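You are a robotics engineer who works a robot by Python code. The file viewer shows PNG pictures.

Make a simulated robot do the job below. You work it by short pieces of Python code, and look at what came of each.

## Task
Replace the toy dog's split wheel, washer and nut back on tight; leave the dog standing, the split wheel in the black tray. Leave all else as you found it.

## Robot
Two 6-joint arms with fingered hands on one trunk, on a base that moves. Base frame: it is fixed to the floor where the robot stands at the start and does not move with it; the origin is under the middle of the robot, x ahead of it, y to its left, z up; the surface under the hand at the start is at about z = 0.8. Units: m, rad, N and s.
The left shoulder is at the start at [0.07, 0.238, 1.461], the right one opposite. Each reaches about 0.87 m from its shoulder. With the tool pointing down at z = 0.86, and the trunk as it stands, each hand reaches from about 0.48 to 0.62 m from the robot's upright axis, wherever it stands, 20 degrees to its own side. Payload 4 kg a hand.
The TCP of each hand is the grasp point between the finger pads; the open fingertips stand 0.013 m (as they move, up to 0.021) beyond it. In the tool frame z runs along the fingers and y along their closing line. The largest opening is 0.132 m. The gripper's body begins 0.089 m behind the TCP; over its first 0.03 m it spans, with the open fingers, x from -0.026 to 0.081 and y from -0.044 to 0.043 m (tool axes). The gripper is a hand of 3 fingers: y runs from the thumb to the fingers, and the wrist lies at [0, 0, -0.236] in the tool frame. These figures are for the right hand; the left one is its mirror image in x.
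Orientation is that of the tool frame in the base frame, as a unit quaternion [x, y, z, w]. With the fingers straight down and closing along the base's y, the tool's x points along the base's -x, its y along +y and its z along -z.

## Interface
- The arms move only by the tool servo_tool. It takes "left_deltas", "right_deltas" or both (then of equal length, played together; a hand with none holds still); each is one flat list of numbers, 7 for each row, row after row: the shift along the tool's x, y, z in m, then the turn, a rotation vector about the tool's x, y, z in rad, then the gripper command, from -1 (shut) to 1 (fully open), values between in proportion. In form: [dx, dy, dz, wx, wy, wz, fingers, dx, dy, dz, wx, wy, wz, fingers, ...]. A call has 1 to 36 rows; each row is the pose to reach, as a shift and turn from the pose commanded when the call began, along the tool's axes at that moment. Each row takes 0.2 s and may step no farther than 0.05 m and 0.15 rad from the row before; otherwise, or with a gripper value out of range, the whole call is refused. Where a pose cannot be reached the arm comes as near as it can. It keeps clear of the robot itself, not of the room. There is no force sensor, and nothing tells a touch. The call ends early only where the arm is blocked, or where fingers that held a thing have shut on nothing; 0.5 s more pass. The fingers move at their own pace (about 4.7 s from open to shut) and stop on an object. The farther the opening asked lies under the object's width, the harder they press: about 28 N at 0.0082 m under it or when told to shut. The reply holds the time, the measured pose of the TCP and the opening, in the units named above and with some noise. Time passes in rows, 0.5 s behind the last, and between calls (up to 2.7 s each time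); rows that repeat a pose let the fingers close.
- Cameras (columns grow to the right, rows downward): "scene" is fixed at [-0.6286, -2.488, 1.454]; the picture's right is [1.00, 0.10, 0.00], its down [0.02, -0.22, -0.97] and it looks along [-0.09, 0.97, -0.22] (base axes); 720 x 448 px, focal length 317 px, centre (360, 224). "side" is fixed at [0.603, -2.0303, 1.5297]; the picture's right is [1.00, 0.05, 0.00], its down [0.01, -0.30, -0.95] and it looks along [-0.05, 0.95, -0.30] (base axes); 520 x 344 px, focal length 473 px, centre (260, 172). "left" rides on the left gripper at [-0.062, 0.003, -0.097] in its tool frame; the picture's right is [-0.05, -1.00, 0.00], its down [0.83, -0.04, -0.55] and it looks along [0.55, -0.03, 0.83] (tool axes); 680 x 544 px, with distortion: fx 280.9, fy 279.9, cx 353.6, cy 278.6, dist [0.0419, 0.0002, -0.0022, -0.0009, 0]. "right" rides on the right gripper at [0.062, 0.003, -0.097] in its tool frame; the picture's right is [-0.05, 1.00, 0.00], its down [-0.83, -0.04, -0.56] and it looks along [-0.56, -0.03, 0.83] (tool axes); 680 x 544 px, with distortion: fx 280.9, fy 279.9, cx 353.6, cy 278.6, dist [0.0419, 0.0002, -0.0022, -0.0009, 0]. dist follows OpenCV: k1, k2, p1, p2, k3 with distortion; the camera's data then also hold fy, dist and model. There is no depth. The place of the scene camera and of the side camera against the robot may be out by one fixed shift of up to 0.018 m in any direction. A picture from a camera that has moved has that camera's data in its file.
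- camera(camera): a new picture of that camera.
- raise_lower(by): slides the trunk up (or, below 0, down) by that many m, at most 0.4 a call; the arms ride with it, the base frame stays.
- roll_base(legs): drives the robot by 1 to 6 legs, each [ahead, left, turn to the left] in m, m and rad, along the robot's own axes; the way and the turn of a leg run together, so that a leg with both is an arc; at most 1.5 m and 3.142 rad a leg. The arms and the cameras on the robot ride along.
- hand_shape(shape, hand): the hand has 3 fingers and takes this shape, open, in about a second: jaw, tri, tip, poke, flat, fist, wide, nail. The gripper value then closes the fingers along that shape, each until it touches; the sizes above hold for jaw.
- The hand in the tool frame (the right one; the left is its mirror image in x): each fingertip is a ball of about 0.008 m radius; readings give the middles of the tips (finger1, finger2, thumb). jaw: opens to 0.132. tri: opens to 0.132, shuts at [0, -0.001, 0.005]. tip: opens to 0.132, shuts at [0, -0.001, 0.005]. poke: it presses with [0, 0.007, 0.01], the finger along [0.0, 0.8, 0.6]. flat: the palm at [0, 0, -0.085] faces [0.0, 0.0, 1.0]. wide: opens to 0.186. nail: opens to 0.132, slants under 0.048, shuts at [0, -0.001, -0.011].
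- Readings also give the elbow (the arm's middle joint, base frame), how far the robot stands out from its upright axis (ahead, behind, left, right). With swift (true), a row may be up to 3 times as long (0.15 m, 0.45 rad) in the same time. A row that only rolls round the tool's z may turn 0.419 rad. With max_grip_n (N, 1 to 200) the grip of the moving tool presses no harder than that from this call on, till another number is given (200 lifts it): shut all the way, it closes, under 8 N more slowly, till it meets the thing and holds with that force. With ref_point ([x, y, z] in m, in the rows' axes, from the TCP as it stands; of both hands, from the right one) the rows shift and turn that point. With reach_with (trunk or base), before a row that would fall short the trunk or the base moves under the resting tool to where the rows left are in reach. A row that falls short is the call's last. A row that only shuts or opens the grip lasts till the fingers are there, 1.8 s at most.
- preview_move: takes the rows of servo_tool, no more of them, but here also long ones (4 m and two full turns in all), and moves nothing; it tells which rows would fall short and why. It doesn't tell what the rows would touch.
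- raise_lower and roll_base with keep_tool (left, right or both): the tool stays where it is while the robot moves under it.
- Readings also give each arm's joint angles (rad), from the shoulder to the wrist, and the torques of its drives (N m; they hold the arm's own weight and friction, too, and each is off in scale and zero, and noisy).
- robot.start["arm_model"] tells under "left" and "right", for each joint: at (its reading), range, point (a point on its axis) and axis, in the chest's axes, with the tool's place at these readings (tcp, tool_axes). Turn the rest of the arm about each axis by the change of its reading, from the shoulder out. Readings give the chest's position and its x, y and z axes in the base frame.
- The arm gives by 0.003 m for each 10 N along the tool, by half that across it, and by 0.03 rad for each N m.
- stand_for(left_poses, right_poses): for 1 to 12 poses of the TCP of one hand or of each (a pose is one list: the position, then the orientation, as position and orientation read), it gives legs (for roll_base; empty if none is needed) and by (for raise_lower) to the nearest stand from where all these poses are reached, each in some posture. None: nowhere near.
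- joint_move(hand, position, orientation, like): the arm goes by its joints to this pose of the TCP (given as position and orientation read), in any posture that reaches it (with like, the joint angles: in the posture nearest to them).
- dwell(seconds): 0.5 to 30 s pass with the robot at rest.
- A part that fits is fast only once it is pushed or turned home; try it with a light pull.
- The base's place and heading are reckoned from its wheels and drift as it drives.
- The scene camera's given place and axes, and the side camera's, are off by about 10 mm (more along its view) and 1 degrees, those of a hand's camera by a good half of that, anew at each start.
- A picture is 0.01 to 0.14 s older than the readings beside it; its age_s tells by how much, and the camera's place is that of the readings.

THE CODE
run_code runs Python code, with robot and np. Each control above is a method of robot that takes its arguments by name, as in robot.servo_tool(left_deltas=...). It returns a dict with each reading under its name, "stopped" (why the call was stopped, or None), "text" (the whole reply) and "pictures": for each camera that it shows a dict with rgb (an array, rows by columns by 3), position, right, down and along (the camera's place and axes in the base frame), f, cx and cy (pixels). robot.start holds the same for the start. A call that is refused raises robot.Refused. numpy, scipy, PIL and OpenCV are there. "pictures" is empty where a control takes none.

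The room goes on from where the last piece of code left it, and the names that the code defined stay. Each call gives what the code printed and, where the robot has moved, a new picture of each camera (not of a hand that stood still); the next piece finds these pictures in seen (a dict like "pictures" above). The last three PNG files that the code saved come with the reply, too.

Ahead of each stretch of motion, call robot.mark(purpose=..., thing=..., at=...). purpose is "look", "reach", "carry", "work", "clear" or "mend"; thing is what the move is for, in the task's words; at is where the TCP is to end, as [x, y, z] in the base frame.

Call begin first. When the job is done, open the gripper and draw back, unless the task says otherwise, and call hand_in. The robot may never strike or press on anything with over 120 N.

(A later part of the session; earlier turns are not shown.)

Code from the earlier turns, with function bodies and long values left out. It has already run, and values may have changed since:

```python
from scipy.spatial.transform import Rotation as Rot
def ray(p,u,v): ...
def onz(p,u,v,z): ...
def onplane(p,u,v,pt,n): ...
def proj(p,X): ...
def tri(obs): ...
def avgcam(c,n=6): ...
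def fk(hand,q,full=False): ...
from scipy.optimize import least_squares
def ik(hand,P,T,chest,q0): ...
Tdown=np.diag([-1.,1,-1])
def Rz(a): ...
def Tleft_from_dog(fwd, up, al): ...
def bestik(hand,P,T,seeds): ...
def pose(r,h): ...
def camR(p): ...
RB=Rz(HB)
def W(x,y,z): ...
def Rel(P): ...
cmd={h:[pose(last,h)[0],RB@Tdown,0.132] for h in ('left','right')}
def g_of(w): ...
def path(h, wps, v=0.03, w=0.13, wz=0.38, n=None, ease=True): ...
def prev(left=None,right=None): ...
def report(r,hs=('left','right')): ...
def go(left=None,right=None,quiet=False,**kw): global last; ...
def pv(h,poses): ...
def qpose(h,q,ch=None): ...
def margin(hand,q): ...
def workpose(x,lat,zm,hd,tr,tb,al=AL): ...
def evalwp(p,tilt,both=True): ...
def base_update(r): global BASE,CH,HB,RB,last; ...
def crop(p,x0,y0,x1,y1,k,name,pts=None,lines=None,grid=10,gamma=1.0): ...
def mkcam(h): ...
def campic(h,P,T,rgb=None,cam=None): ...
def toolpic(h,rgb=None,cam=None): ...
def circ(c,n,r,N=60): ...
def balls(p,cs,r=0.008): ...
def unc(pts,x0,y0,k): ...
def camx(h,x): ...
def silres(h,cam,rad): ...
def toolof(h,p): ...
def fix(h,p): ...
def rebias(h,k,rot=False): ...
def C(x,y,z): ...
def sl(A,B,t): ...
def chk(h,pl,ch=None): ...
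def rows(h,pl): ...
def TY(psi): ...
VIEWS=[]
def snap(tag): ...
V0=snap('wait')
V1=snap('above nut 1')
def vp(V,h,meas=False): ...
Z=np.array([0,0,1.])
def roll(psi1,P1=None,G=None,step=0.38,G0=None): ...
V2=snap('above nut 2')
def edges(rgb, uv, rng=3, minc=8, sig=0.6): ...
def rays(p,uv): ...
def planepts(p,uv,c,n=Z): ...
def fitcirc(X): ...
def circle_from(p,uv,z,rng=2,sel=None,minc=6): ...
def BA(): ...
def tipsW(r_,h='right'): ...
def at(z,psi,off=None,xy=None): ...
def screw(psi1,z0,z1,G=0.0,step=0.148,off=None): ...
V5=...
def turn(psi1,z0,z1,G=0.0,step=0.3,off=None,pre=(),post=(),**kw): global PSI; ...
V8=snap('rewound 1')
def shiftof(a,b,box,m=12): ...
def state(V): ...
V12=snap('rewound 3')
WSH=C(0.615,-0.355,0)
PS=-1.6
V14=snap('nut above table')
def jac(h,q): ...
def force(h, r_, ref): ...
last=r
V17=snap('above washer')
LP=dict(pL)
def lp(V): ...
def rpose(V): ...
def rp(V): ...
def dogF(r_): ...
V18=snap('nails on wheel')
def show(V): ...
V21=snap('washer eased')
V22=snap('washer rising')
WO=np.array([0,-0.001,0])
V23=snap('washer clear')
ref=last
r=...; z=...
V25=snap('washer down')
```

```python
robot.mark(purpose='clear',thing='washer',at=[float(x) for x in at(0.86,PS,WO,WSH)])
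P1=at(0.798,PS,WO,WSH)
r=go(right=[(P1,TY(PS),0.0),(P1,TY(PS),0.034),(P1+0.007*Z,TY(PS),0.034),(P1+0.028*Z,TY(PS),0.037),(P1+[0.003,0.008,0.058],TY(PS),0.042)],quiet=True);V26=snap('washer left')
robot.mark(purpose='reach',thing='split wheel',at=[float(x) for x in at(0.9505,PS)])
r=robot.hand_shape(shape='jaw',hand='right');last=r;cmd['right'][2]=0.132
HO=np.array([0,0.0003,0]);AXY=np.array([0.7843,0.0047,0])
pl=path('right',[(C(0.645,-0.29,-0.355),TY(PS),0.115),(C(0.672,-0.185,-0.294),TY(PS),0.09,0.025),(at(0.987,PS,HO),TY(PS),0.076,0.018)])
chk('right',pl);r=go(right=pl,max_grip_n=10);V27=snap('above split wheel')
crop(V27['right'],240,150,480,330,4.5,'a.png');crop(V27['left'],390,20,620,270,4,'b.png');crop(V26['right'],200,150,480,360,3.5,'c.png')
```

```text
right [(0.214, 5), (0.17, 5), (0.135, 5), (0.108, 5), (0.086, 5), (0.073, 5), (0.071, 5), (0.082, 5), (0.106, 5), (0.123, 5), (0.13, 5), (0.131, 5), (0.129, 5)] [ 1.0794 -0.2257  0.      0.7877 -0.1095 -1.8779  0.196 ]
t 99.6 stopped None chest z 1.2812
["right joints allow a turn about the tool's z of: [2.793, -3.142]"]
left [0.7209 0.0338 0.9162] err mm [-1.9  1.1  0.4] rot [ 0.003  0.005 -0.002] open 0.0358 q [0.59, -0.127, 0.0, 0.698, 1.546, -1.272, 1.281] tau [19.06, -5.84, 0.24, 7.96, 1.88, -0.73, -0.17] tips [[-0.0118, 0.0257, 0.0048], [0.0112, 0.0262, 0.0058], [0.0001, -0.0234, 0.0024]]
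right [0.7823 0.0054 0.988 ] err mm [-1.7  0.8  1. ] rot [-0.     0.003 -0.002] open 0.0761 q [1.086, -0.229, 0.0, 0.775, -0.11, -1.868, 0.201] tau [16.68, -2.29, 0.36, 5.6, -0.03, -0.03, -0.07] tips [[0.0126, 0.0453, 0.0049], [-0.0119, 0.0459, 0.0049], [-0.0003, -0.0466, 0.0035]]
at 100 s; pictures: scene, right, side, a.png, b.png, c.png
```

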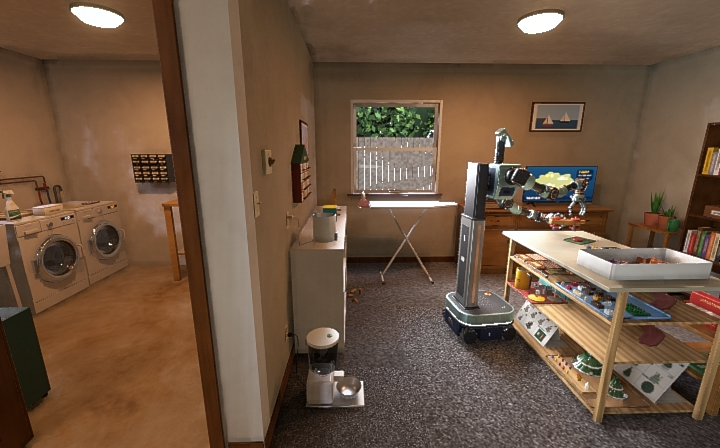

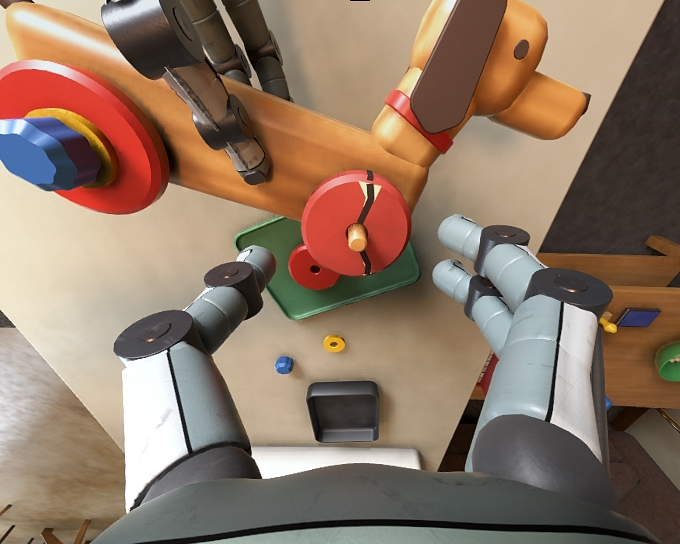

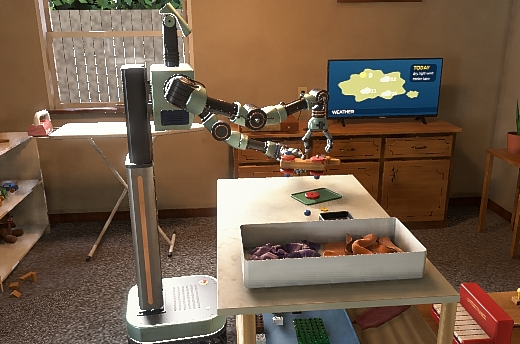

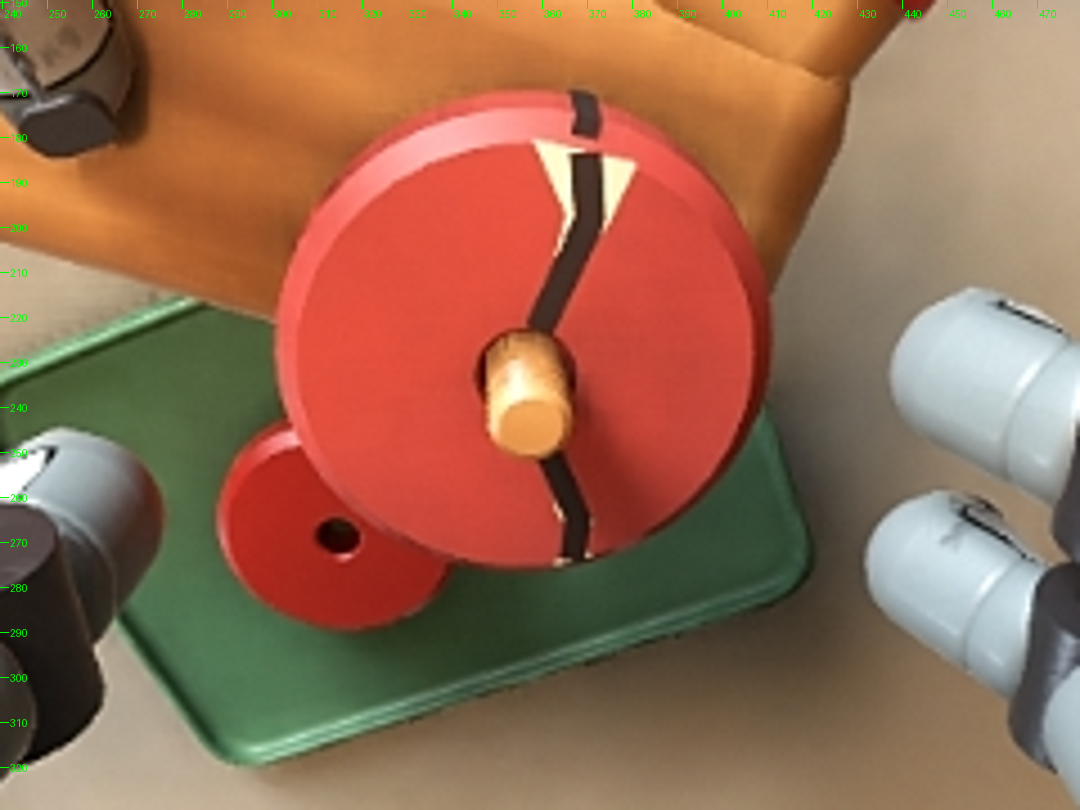

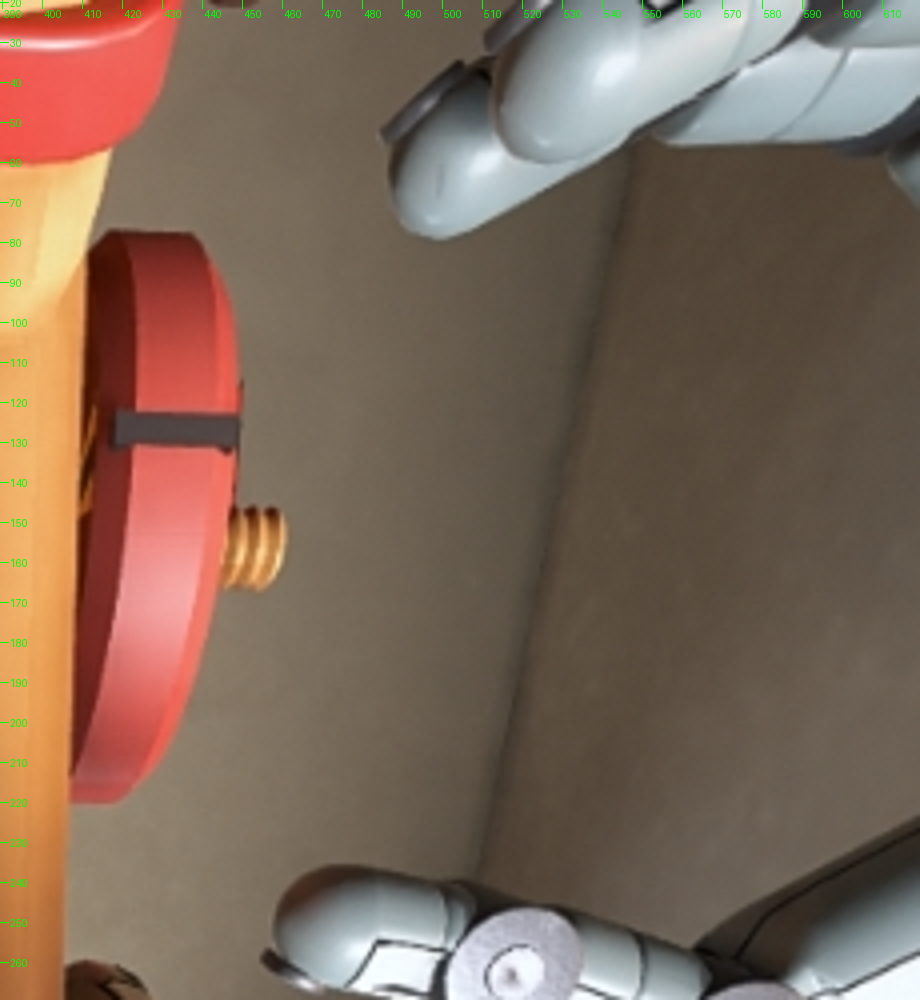

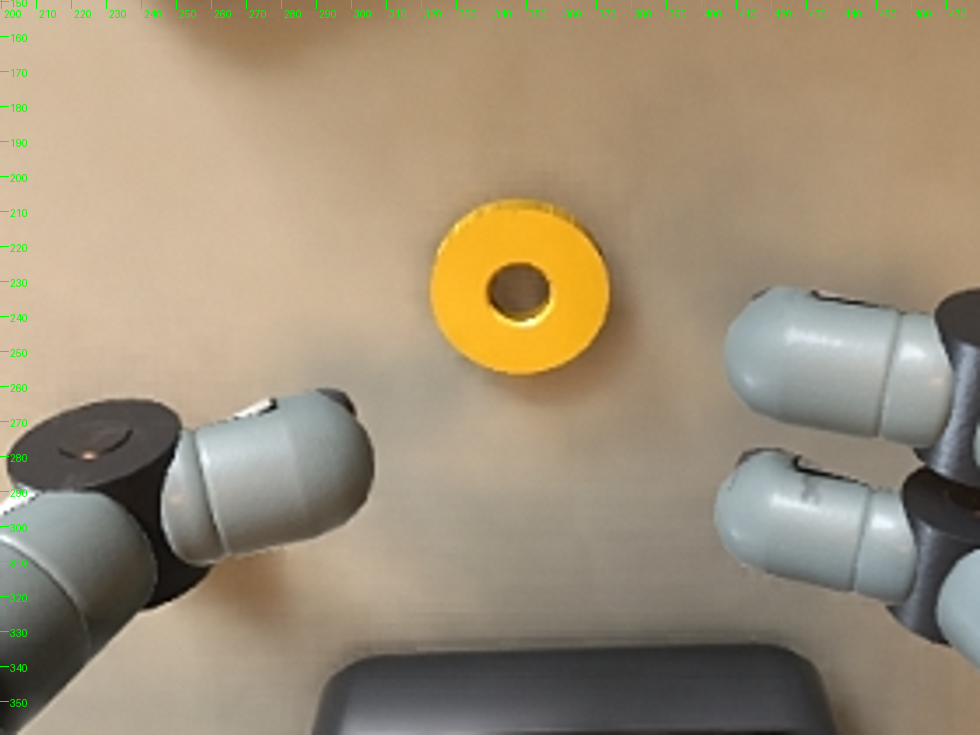

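```python
def face(V,uv,z,rng=1.5,sel=None):
    p=rp(V);f,E=circle_from(p,uv,z,rng,sel);P_,T_=rpose(V);print(V['tag'],'centre',f[0],'r %.4f res %.2f'%f[1:],'tool',T_.T@(f[0]-P_));return f[0],T_.T@(f[0]-P_),f[1]
c,ct,_=face(V27,unc([(296,345),(520,140),(752,345),(700,212)],240,150,4.5),0.951,sel=lambda E:E[:,1]<248)
face(V17,unc([(293,335),(520,122),(752,330),(700,195)],240,150,4.5),0.951,sel=lambda E:E[:,1]<245)
face(V18,unc([(150,480),(250,290),(480,202),(790,335)],270,170,5.5),0.951,sel=lambda E:(E[:,1]<255)&((E[:,0]<400)|(E[:,1]<228)))
face(V23,unc([(158,380),(250,190),(470,108),(680,180),(768,340)],270,170,5.5),0.951,sel=lambda E:(E[:,1]<250)&((E[:,0]<380)|(E[:,1]<230)))
face(V8,unc([(155,400),(250,185),(490,92),(700,175),(770,280)],280,170,6),0.951,sel=lambda E:(E[:,1]<240)&((E[:,0]<380)|(E[:,1]<214)))
face(V12,unc([(155,380),(250,170),(480,76),(700,170),(765,275)],280,170,6),0.951,sel=lambda E:(E[:,1]<240)&((E[:,0]<380)|(E[:,1]<214)))
face(V1,unc([(108,530),(202,287),(500,148),(800,280),(917,540)],295,150,9),0.951,sel=lambda E:E[:,1]<238)
face(V2,unc([(96,460),(200,215),(480,108),(780,230),(867,460)],295,160,8),0.951,sel=lambda E:E[:,1]<243)
```

```text
above split wheel centre [0.7834 0.0036 0.951 ] r 0.0290 res 0.08 tool [-0.0013  0.0002  0.0362]
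above washer centre [0.7827 0.0039 0.951 ] r 0.0291 res 0.07 tool [ 0.0005 -0.      0.0364]
nails on wheel centre [0.7843 0.0027 0.951 ] r 0.0294 res 0.05 tool [-0.0015  0.0016 -0.0012]
washer clear centre [0.7842 0.0047 0.951 ] r 0.0290 res 0.06 tool [-0.0005 -0.0011  0.0186]
rewound 1 centre [0.7857 0.004  0.951 ] r 0.0287 res 0.05 tool [0.001  0.0018 0.023 ]
rewound 3 centre [0.7846 0.0048 0.951 ] r 0.0291 res 0.05 tool [0.0005 0.0017 0.0273]
above nut 1 centre [0.783 0.004 0.951] r 0.0291 res 0.08 tool [-0.     -0.0025  0.0633]
above nut 2 centre [0.784  0.0041 0.951 ] r 0.0291 res 0.07 tool [-0.0001 -0.0006  0.0474]
at 100 s; pictures: none, as the robot has not moved
```

```python
AXY=np.array([0.7844,0.0036,0])
pl=path('right',[(at(0.958,PS,HO),None,0.074,0.012),(at(0.949,PS,HO),None,0.074,0.005)])
r=go(right=pl);V28=snap('beside split wheel');print(dogF(r))
def wheelface(V,z,xy=None,vmax=None,rng=2.5):
    p=rp(V);c=np.r_[(AXY if xy is None else xy)[:2],z];best=None
    # start from the outer red outline, then take the edge of the flat face
    for dx in (-0.002,0,0.002):
      for dy in (-0.002,0,0.002):
        q=proj(p,circ(c+[dx,dy,0],Z,0.0291,72));E=edges(p['rgb'],q,rng,5);E=E[E[:,1]<q[:,1].mean()+18]
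        X=planepts(p,E,c);r_=least_squares(lambda x:(np.linalg.norm(X[:,:2]-x[:2],axis=1)-0.0291)*1000,c[:2]+[dx,dy],loss='cauchy',f_scale=0.2,x_scale=0.001);n=(abs(r_.fun)<0.35).sum()
        if best is None or n>best[0]: best=(n,r_.x)
    q=proj(p,circ(np.r_[best[1],z],Z,0.0291,8))
    o=face(V,q,z,1.5,sel=lambda E:E[:,1]<q[:8,1].mean()+18);return o
c,ct,rad=wheelface(V28,0.951)
crop(V28['right'],240,160,480,340,4.5,'a.png',lines=[proj(rp(V28),circ(c,Z,rad))]);crop(V28['left'],380,20,600,280,4,'b.png')
```

```text
t 100.8 stopped None chest z 1.2812
["right joints allow a turn about the tool's z of: [2.793, -3.142]"]
left [0.7209 0.0339 0.9161] err mm [-1.9  1.2  0.3] rot [ 0.003  0.008 -0.002] open 0.0358 q [0.59, -0.127, 0.0, 0.698, 1.546, -1.272, 1.281] tau [19.06, -6.0, 0.35, 7.94, 1.87, -0.76, -0.16] tips [[-0.0118, 0.0257, 0.0048], [0.0112, 0.0262, 0.0058], [0.0001, -0.0234, 0.0024]]
right [0.7835 0.0037 0.949 ] err mm [-0.6  0.2  0. ] rot [-0.     0.003 -0.002] open 0.0753 q [1.047, -0.222, 0.0, 0.726, -0.113, -1.78, 0.199] tau [16.49, -3.14, 0.33, 6.05, -0.04, 0.0, -0.06] tips [[0.0119, 0.0449, 0.0044], [-0.0113, 0.0444, 0.0052], [0.0003, -0.0462, 0.0036]]
0.1
beside split wheel centre [0.784  0.0036 0.951 ] r 0.0290 res 0.09 tool [ 0.0001  0.0004 -0.0023]
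at 101 s; pictures: scene, right, side, a.png, b.png
```

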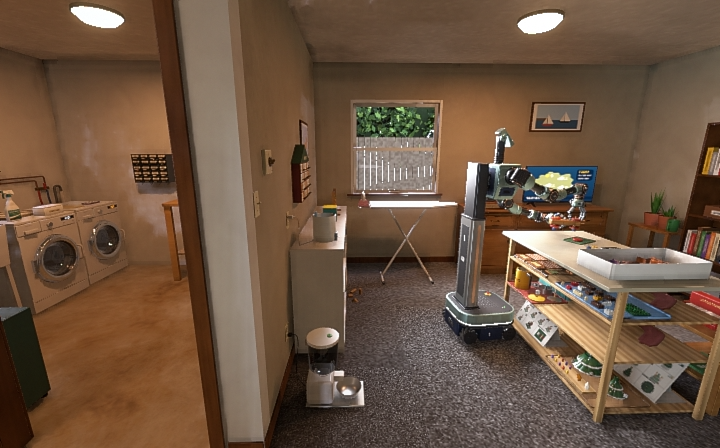

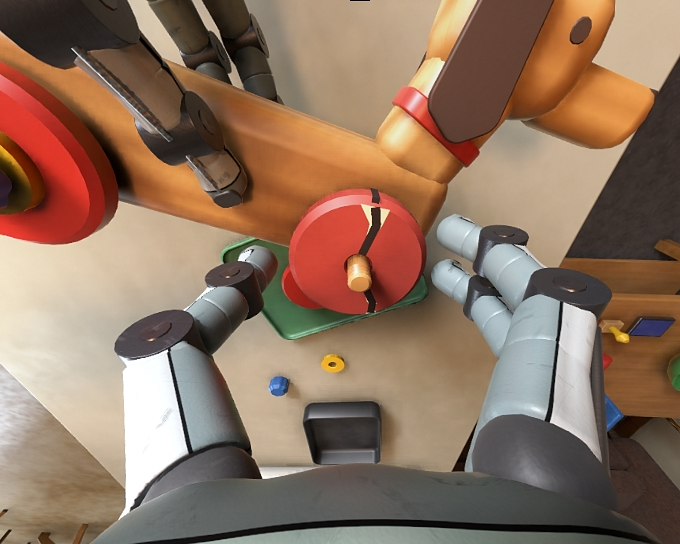

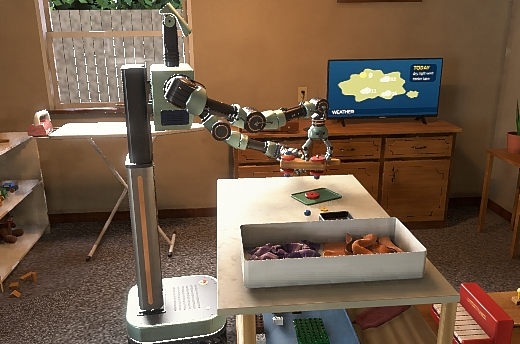

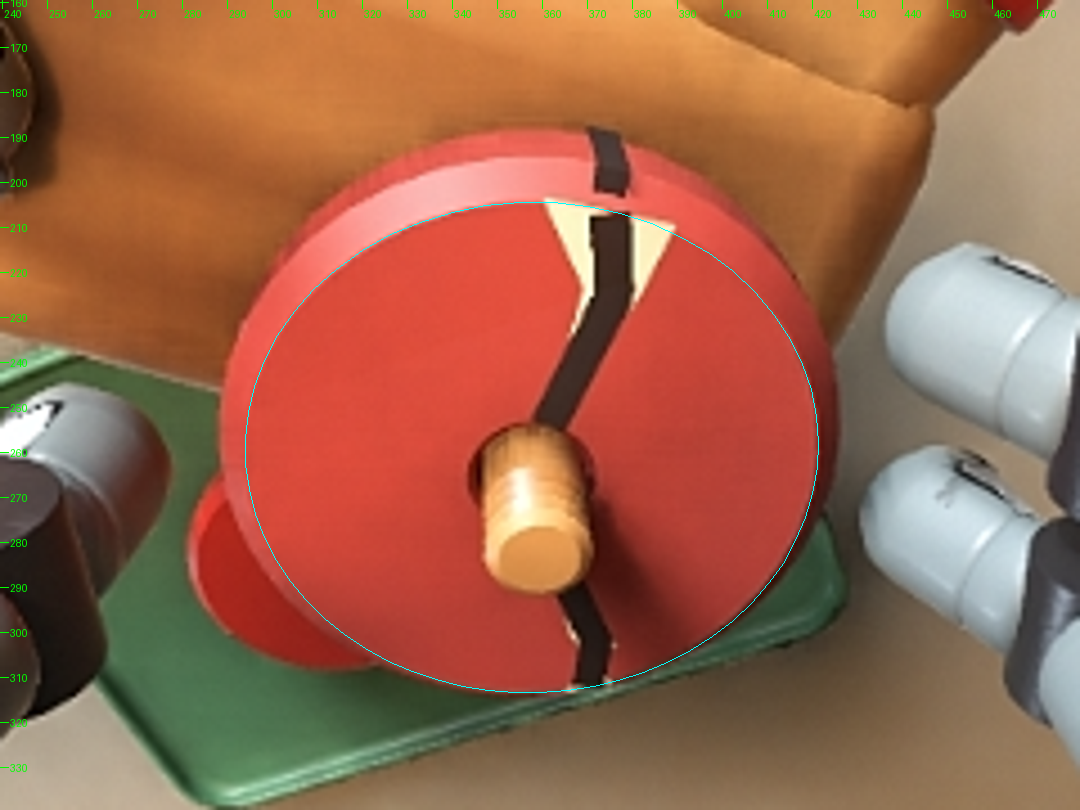

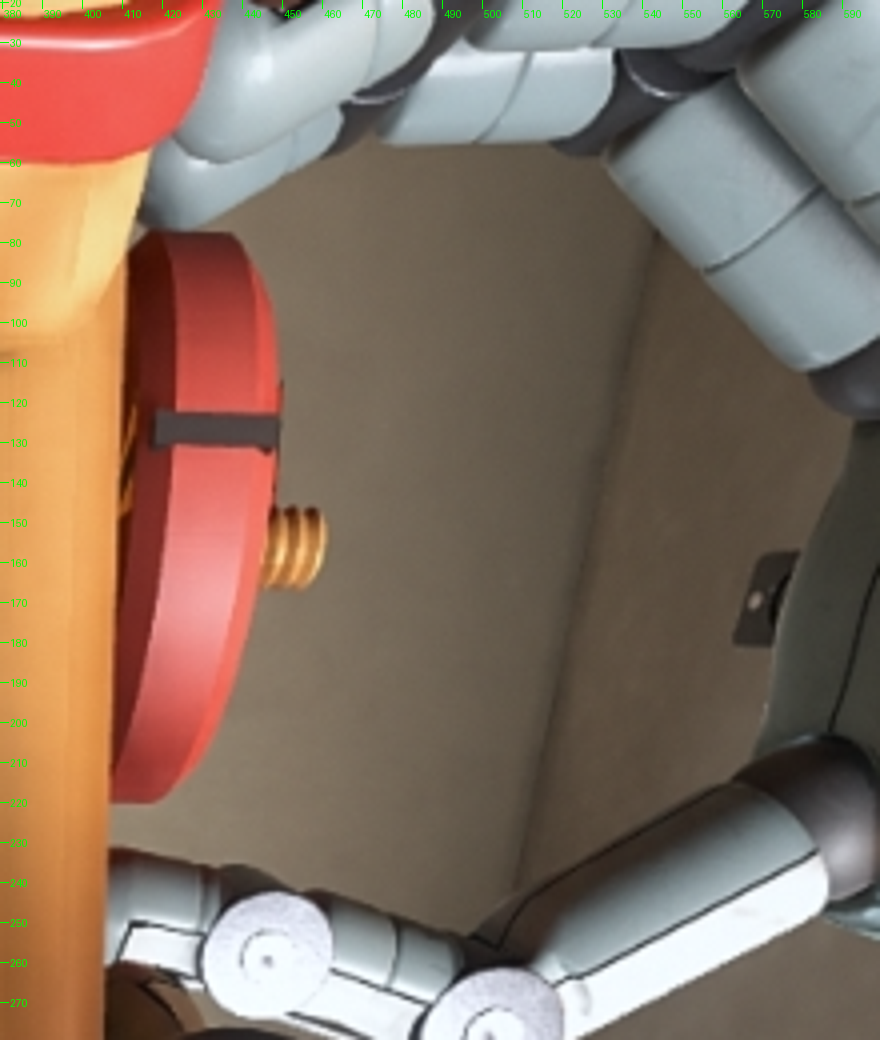

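```python
r=go(right=[(at(0.9493,PS,HO),TY(PS),0.0)]*3);V29=snap('split gripped');print(dogF(r));state(V29);wheelface(V29,0.951)
robot.mark(purpose='carry',thing='split wheel',at=[0.815,-0.39,0.817])
if 0.055<r['right_opening']<0.066:
    r=go(right=[(at(z,PS,HO),TY(PS),0.0) for z in (0.951,0.954,0.958)],quiet=True);print(dogF(r));V30=snap('split rising');state(V30)
    if abs(dogF(r))<1.5:
        r=go(right=[(at(z,PS,HO),TY(PS),0.0) for z in (0.963,0.969,0.976,0.983)]);print(dogF(r));V31=snap('split clear');state(V31)
V=VIEWS[-1]
crop(V['right'],240,160,480,340,4.5,'a.png');crop(V['left'],380,20,600,280,4,'b.png')
```

```text
t 102.6 stopped None chest z 1.2812
["right joints allow a turn about the tool's z of: [2.793, -3.142]"]
left [0.7208 0.0339 0.9162] err mm [-2.   1.2  0.4] rot [ 0.     0.006 -0.003] open 0.0358 q [0.59, -0.127, 0.0, 0.696, 1.546, -1.272, 1.279] tau [19.22, -5.77, 0.23, 7.96, 1.84, -0.66, -0.13] tips [[-0.0118, 0.0257, 0.0048], [0.0112, 0.0262, 0.0058], [0.0001, -0.0234, 0.0024]]
right [0.7834 0.0037 0.9491] err mm [-0.7  0.2 -0.2] rot [-0.     0.003 -0.002] open 0.0561 q [1.047, -0.222, 0.0, 0.728, -0.113, -1.782, 0.199] tau [16.73, -3.24, 0.47, 6.07, -0.08, -0.12, -0.05] tips [[0.0119, 0.0363, 0.0049], [-0.0121, 0.036, 0.0051], [-0.0002, -0.0381, 0.0042]]
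0.29
split gripped collar [0.43 0.08 0.98] low wheel [0.23 0.08 0.99] rear [ 0.76 -0.4   1.  ] nut u max None
split gripped centre [0.7834 0.0032 0.951 ] r 0.0291 res 0.07 tool [-0.0003 -0.0002 -0.002 ]
0.33
split rising collar [0.52 0.06 0.99] low wheel [ 0.21 -0.1   0.99] rear [ 0.64 -0.73  0.99] nut u max None
t 105.0 stopped None chest z 1.2812
["right joints allow a turn about the tool's z of: [2.793, -3.142]"]
left [0.7208 0.0339 0.9163] err mm [-2.   1.2  0.5] rot [ 0.     0.006 -0.003] open 0.0361 q [0.59, -0.127, 0.0, 0.698, 1.546, -1.272, 1.279] tau [18.89, -5.92, 0.24, 7.85, 1.8, -0.7, -0.15] tips [[-0.0118, 0.0257, 0.0048], [0.0112, 0.0262, 0.0058], [-0.0009, -0.0252, 0.0028]]
right [0.7833 0.0042 0.983 ] err mm [-0.8  0.7  0. ] rot [-0.     0.003 -0.002] open 0.0561 q [1.08, -0.225, 0.0, 0.77, -0.11, -1.857, 0.199] tau [17.14, -2.4, 0.31, 5.84, 0.0, 0.0, -0.03] tips [[0.0119, 0.0363, 0.0049], [-0.0121, 0.036, 0.0051], [-0.0002, -0.0381, 0.0042]]
0.38
split clear collar [ 0.17 -0.02  1.  ] low wheel [0.03 0.14 0.99] rear [ 1.42 -0.45  0.99] nut u max None
at 105 s; pictures: scene, right, side, a.png, b.png
```

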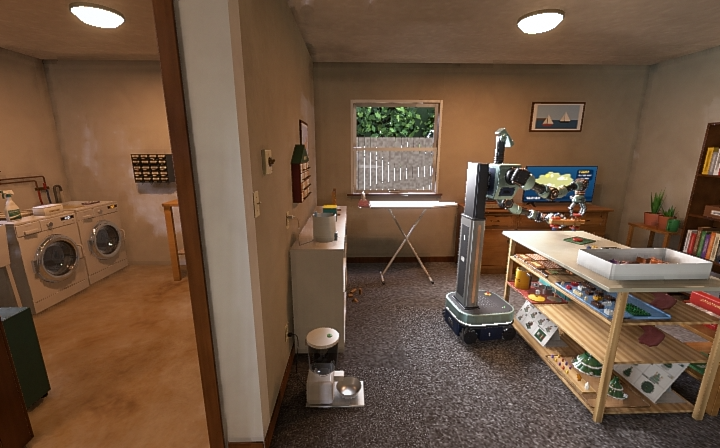

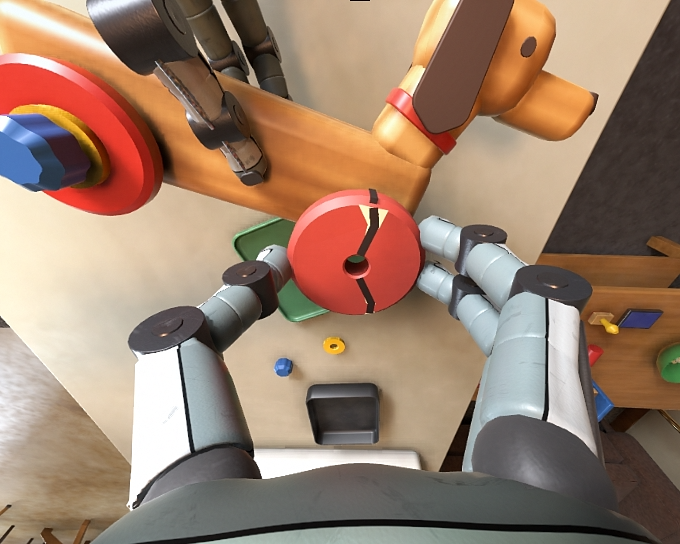

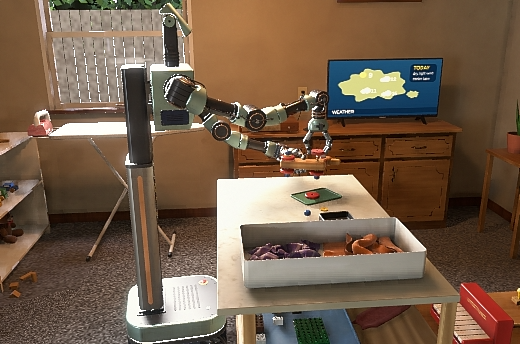

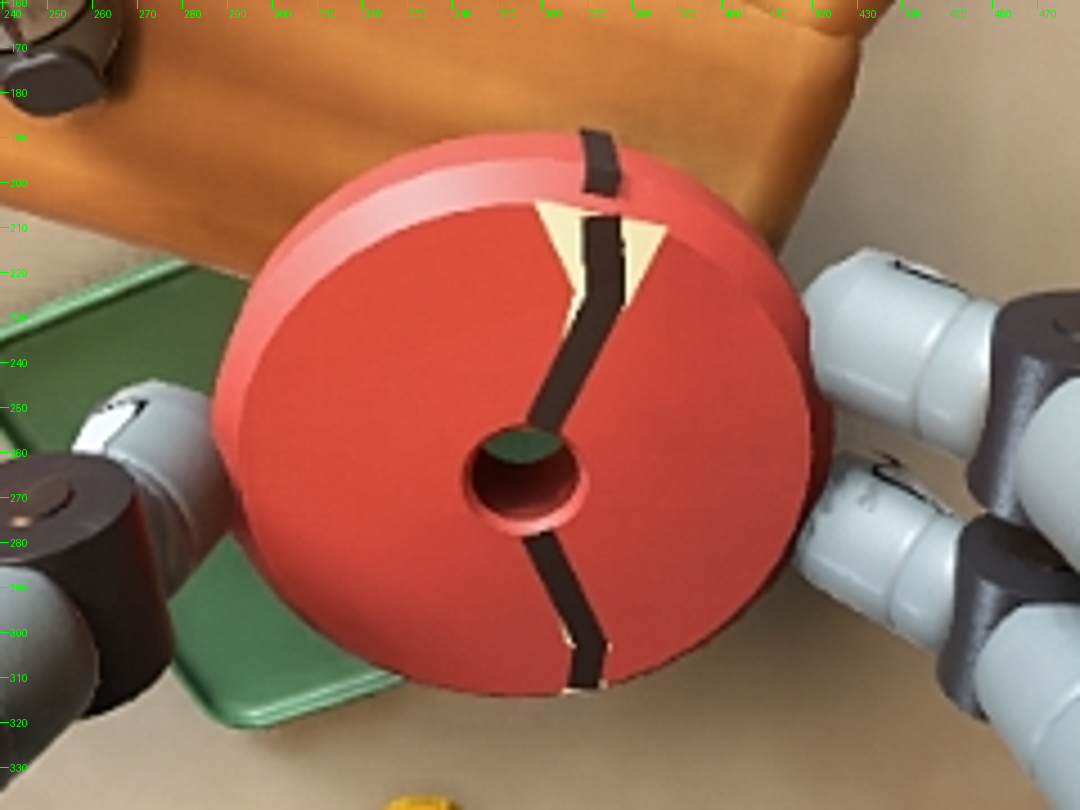

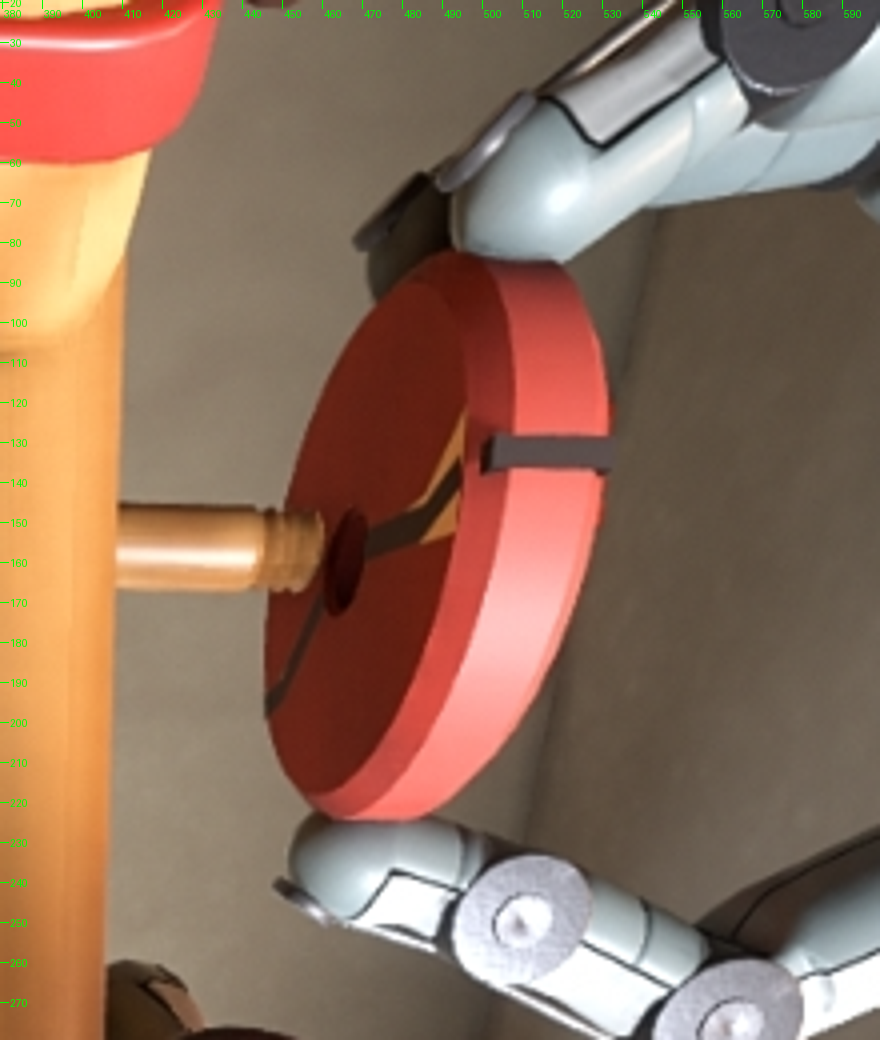

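```python
P_,T_=rpose(V31)
for n_,uv in (('distal joint',(522,925)),('its outer edge',(505,990)),('mid joint',(738,1025))):
    X=onplane(LP,*unc([uv],380,20,4)[0],P_+0.009*T_[:,0],T_[:,0]);print(n_,T_.T@(X-P_))
def rrect(c,hd,a,b,rc,z):
    o=[]
    for sx,sy,a0 in ((1,1,0),(-1,1,90),(-1,-1,180),(1,-1,270)):
        for t in np.radians(np.linspace(a0,a0+90,6)): o.append([sx*(a-rc)+rc*np.cos(t),sy*(b-rc)+rc*np.sin(t),0])
    o=np.array(o+o[:1]);o=np.concatenate([np.linspace(u,v,max(2,int(np.linalg.norm(u-v)/0.008)),endpoint=False) for u,v in zip(o[:-1],o[1:])])
    return o@Rz(hd).T+[c[0],c[1],z]
x=np.array([0.830,-0.403,0.216,0.059,0.076,0.826])
for it in range(3):
    Es=[]
    for V,sel in ((V0,lambda E:(E[:,0]>288)|(E[:,1]>325)),(V27,None),(V17,None),(V28,lambda E:E[:,1]<460),(V5,lambda E:(E[:,0]>560)&(E[:,0]<676))):
        p=rp(V);q=proj(p,rrect(x[:2],x[2],x[3],x[4],0.012,x[5]));E=edges(p['rgb'],q,4-it,6);Es.append((p,E if sel is None else E[sel(E)]))
    def f(x):
        o=[]
        for p,E in Es:
            X=(planepts(p,E,[0,0,x[5]])-[x[0],x[1],0])@Rz(x[2]);d=abs(X[:,:2])-(x[3:5]-0.012);o.append(np.linalg.norm(np.maximum(d,0),axis=1)+np.minimum(d.max(1),0)-0.012)
        return np.r_[np.concatenate(o)*1000,(x[5]-0.826)*500]
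    x=least_squares(f,x,loss='cauchy',f_scale=1.5,x_scale=0.01).x;print(x)
TR=x
for V,box,k,n_ in ((V27,(290,365,400,455),9,'a.png'),(V14,(380,290,660,490),3.6,'b.png'),(V25,(250,370,500,490),4,'c.png')):
    p=rp(V);crop(p,*box,k,n_,lines=[proj(p,rrect(x[:2],x[2],x[3],x[4],0.012,x[5]))])
```

```text
distal joint [ 0.009  -0.0445 -0.0173]
its outer edge [ 0.009  -0.0538 -0.0173]
mid joint [ 0.009  -0.0576 -0.0502]
[ 0.8338 -0.4063  0.2102  0.0592  0.0771  0.8279]
[ 0.8342 -0.4066  0.2077  0.0591  0.0756  0.8287]
[ 0.8345 -0.4077  0.2088  0.0591  0.0742  0.8288]
at 105 s; pictures: a.png, b.png, c.png
```

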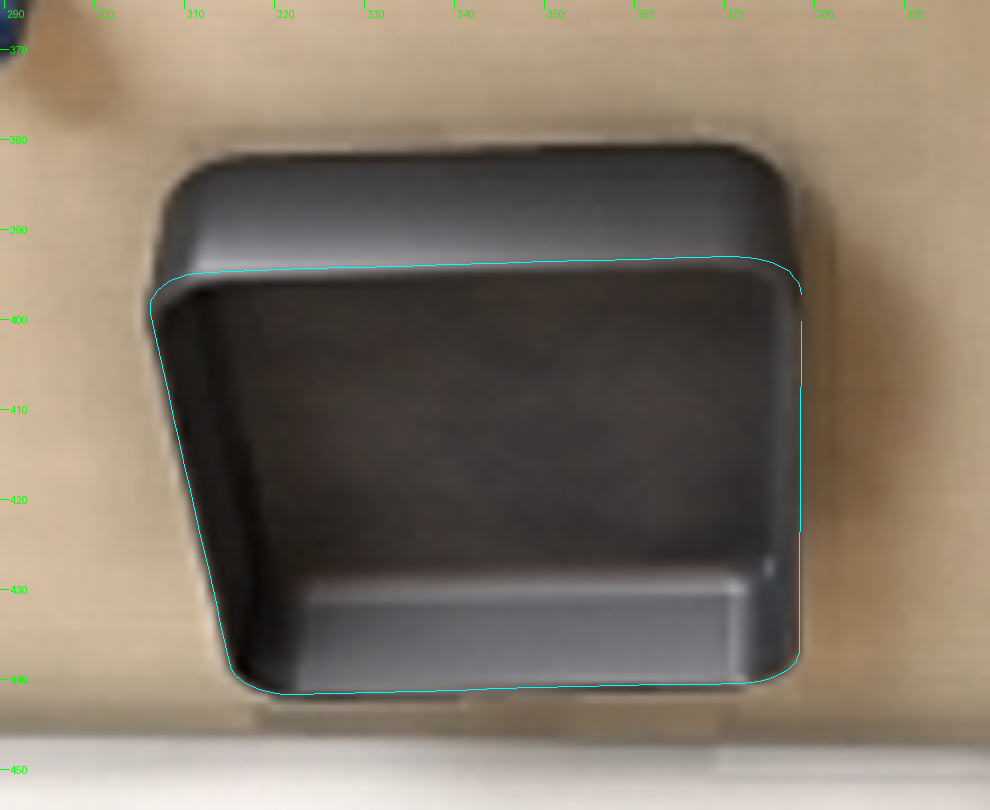

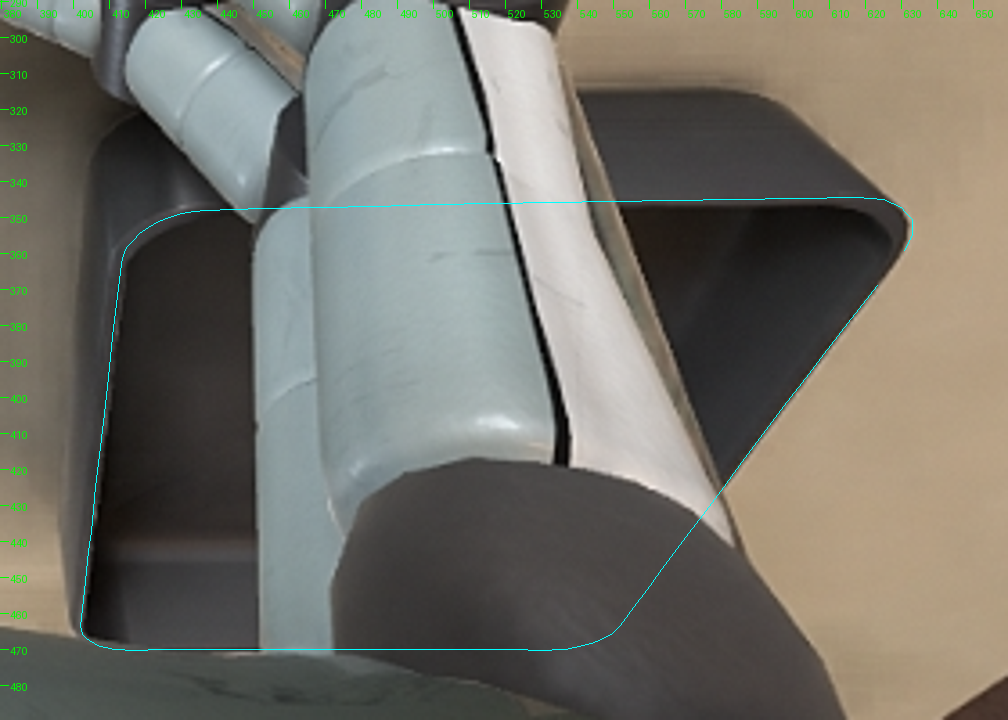

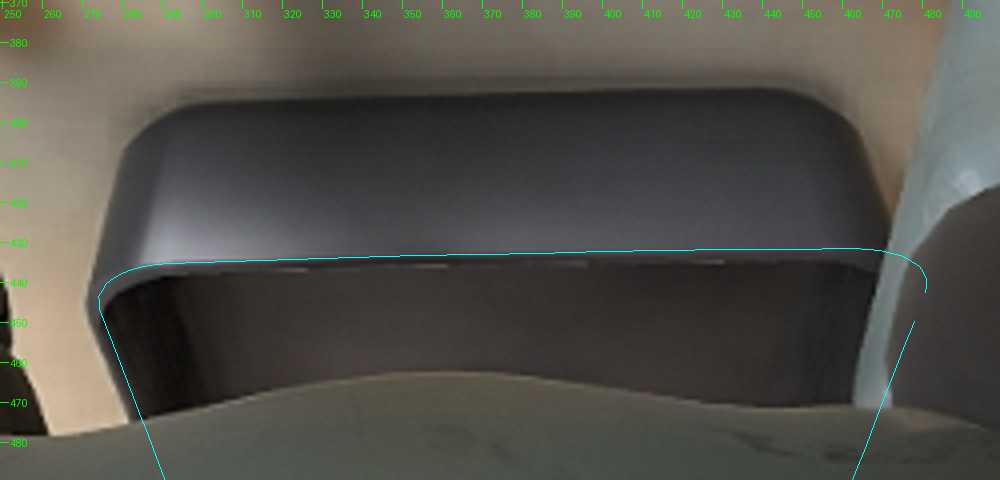

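```python
TRP=np.array([0.818,-0.407,0.8175])
def TT(psi,tilt): return RB@Rot.from_rotvec([0,-np.radians(tilt),0]).as_matrix()@Rz(psi)@Tdown
TTR=TT(-0.033,4)
pl=path('right',[(C(0.673,-0.125,-0.291),TY(-1.55),0,0.012),(C(0.670,-0.22,-0.297),TT(-1.2,1),0,0.025),(C(0.635,-0.42,-0.36),TT(-0.4,3),0),(TRP+0.04*Z,TTR,0,0.025)])
print(len(pl));chk('right',pl+[(TRP-0.003*Z,TTR,0)]);prev(right=pl+[(TRP-0.003*Z,TTR,0)])
r=go(right=pl);PSI=-0.033;V32=snap('over tray')
p=rp(V32);crop(p,100,100,620,420,2,'a.png',lines=[proj(p,rrect(TR[:2],TR[2],TR[3],TR[4],0.012,TR[5]))],grid=20)
```

```text
18
right [(0.135, 5), (0.133, 5), (0.121, 5), (0.105, 5), (0.089, 5), (0.078, 5), (0.076, 5), (0.082, 5), (0.098, 5), (0.121, 5), (0.152, 5), (0.187, 5), (0.224, 5), (0.262, 5), (0.304, 5), (0.349, 5), (0.397, 5), (0.356, 3), (0.166, 3)] [ 0.8371  0.4857  0.      0.5658  0.3477 -1.4072 -1.9487]
every row is in reach
right fingertips at the last pose, as now bent (base frame): [[0.799, -0.374, 0.809], [0.822, -0.369, 0.811], [0.826, -0.444, 0.811]]
t 109.8 stopped None chest z 1.2817
["right joints allow a turn about the tool's z of: [4.887, -1.047]"]
left [0.7228 0.0328 0.9161] err mm [0.  0.1 0.3] rot [ 0.001  0.003 -0.003] open 0.0361 q [0.592, -0.127, 0.0, 0.695, 1.548, -1.272, 1.279] tau [18.86, -6.07, 0.33, 7.77, 1.79, -0.69, -0.14] tips [[-0.0118, 0.0257, 0.0048], [0.0112, 0.0262, 0.0058], [-0.0009, -0.0252, 0.0028]]
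right [ 0.8176 -0.4071  0.8565] err mm [-0.4 -0.1 -1. ] rot [ 0.     0.003 -0.004] open 0.056 q [0.817, 0.506, 0.0, 0.733, 0.361, -1.546, -1.906] tau [14.38, 5.0, 0.31, 5.46, -0.15, 0.02, -0.06] tips [[0.0119, 0.0363, 0.0049], [-0.0121, 0.036, 0.0051], [-0.0002, -0.0381, 0.0042]]
at 110 s; pictures: scene, right, side, a.png
```

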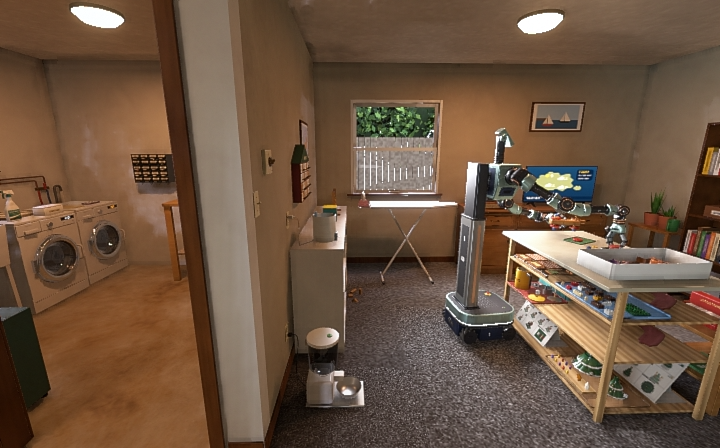

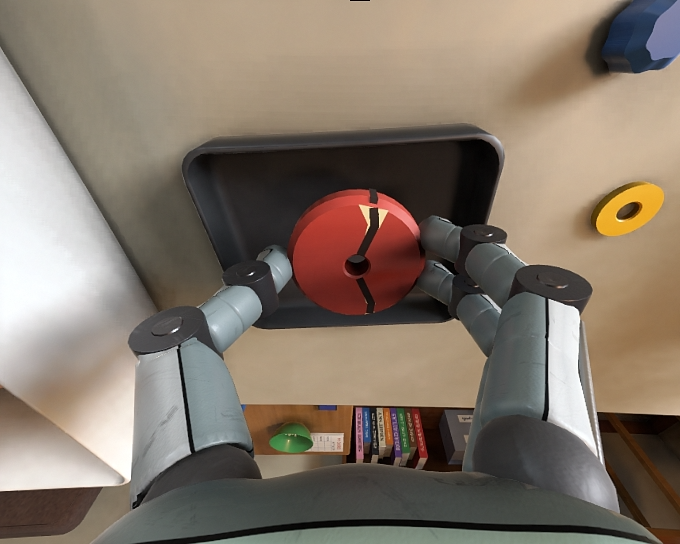

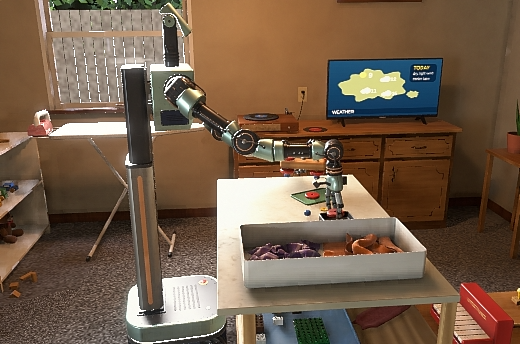

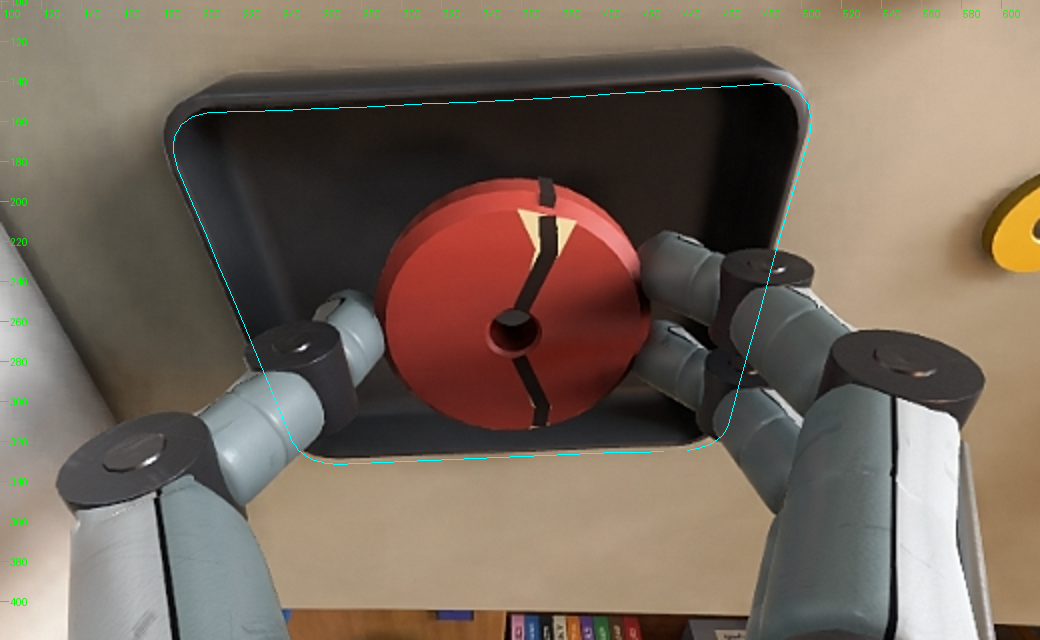

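```python
TRP=np.array([0.8175,-0.4085,0.8175])
r=go(right=path('right',[(TRP+0.010*Z,None,None,0.012),(TRP+0.003*Z,None,None,0.005)]),quiet=True);ref=r;print(r['right_joint torques'],force('right',r,V32['r']))
for dz in (0.0,-0.0015,-0.003):
    r=go(right=[(TRP+dz*Z,TTR,0)],quiet=True);F=force('right',r,ref);print(dz,r['right_position'],F,r['right_joint torques'])
    if F[2]>1.2: break
V33=snap('split down')
```

```text
[14.3, 4.99, 0.15, 5.91, -0.14, 0.06, -0.09] [-0.1828 -0.055  -0.4701]
0.0 [0.8174, -0.4085, 0.8183] [-0.3345  0.093   3.0892] [12.62, 4.64, 0.19, 5.06, -0.13, 0.1, -0.01]
at 112 s; pictures: scene, right, side
```

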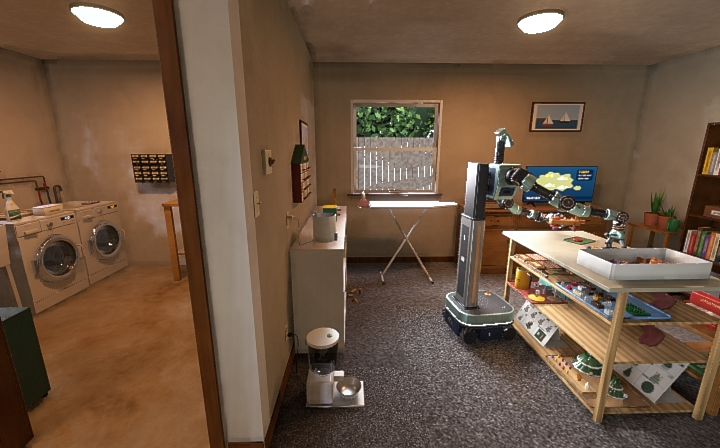

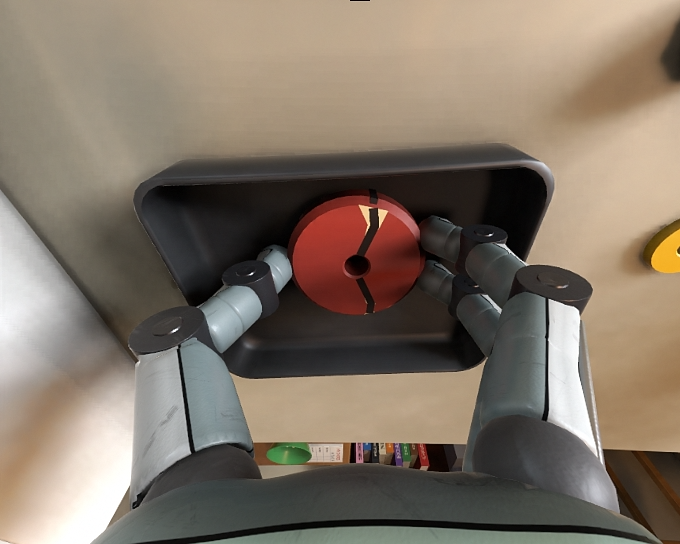

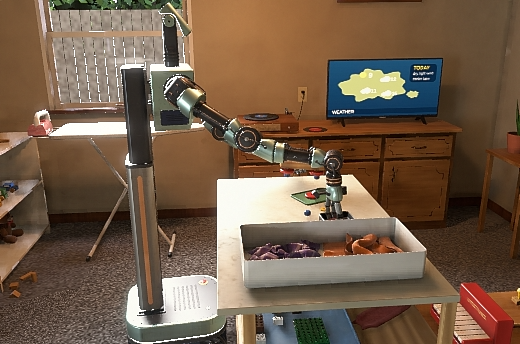

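```python
SP=np.array([0.7545,-0.110,0.0]);PS2=0.5
robot.mark(purpose='clear',thing='split wheel',at=[float(x) for x in TRP+0.04*Z])
P1=TRP+0.001*Z
r=go(right=[(P1,TTR,0),(P1,TTR,0.069),(P1+0.006*Z,TTR,0.069),(P1+0.02*Z,TTR,0.069),(P1+0.038*Z,TTR,0.069)],quiet=True);V34=snap('split left')
crop(V34['right'],100,100,620,420,2,'c.png',grid=0)
robot.mark(purpose='reach',thing='spare wheel',at=[0.7545,-0.110,0.816])
pl=path('right',[(np.array([0.80,-0.34,0.872]),TT(0.1,2),0.073),(np.array([0.765,-0.17,0.86]),TY(PS2),0.076),(at(0.845,PS2,HO,SP),TY(PS2),0.076,0.02)])
chk('right',pl);r=go(right=pl);PSI=PS2;V35=snap('above spare');print(dogF(r))
c,ct,rad=wheelface(V35,0.817,SP)
crop(V35['right'],240,140,480,320,4.5,'a.png',lines=[proj(rp(V35),circ(c,Z,rad))]);crop(V35['left'],0,0,680,544,1.3,'b.png',grid=0)
```

```text
right [(0.371, 5), (0.307, 5), (0.265, 5), (0.233, 5), (0.209, 5), (0.191, 5), (0.181, 5), (0.179, 5), (0.182, 5), (0.194, 5), (0.21, 5), (0.228, 1)] [ 0.6754 -0.0445  0.      1.0988 -0.0345 -1.7768 -2.0498]
t 116.7 stopped None chest z 1.2819
["right joints allow a turn about the tool's z of: [5.061, -0.873]"]
left [0.7216 0.0336 0.9155] err mm [-1.2  0.9 -0.3] rot [ 0.001  0.003 -0.003] open 0.0361 q [0.592, -0.127, 0.0, 0.695, 1.548, -1.272, 1.279] tau [18.91, -5.66, 0.23, 7.87, 1.82, -0.75, -0.14] tips [[-0.0118, 0.0257, 0.0048], [0.0112, 0.0262, 0.0058], [-0.0009, -0.0252, 0.0028]]
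right [ 0.7536 -0.1098  0.8468] err mm [-1.1  0.4  1.8] rot [-0.001  0.002 -0.   ] open 0.0762 q [0.684, -0.049, 0.0, 1.084, -0.04, -1.766, -2.051] tau [14.42, -1.5, 0.44, 5.78, 0.01, -0.04, -0.03] tips [[0.0123, 0.0455, 0.0049], [-0.0119, 0.0461, 0.005], [-0.0002, -0.0475, 0.0049]]
0.42
above spare centre [ 0.7562 -0.1111  0.817 ] r 0.0294 res 0.07 tool [-0.0011 -0.0023  0.0286]
at 117 s; pictures: scene, right, side, c.png, a.png, b.png
```

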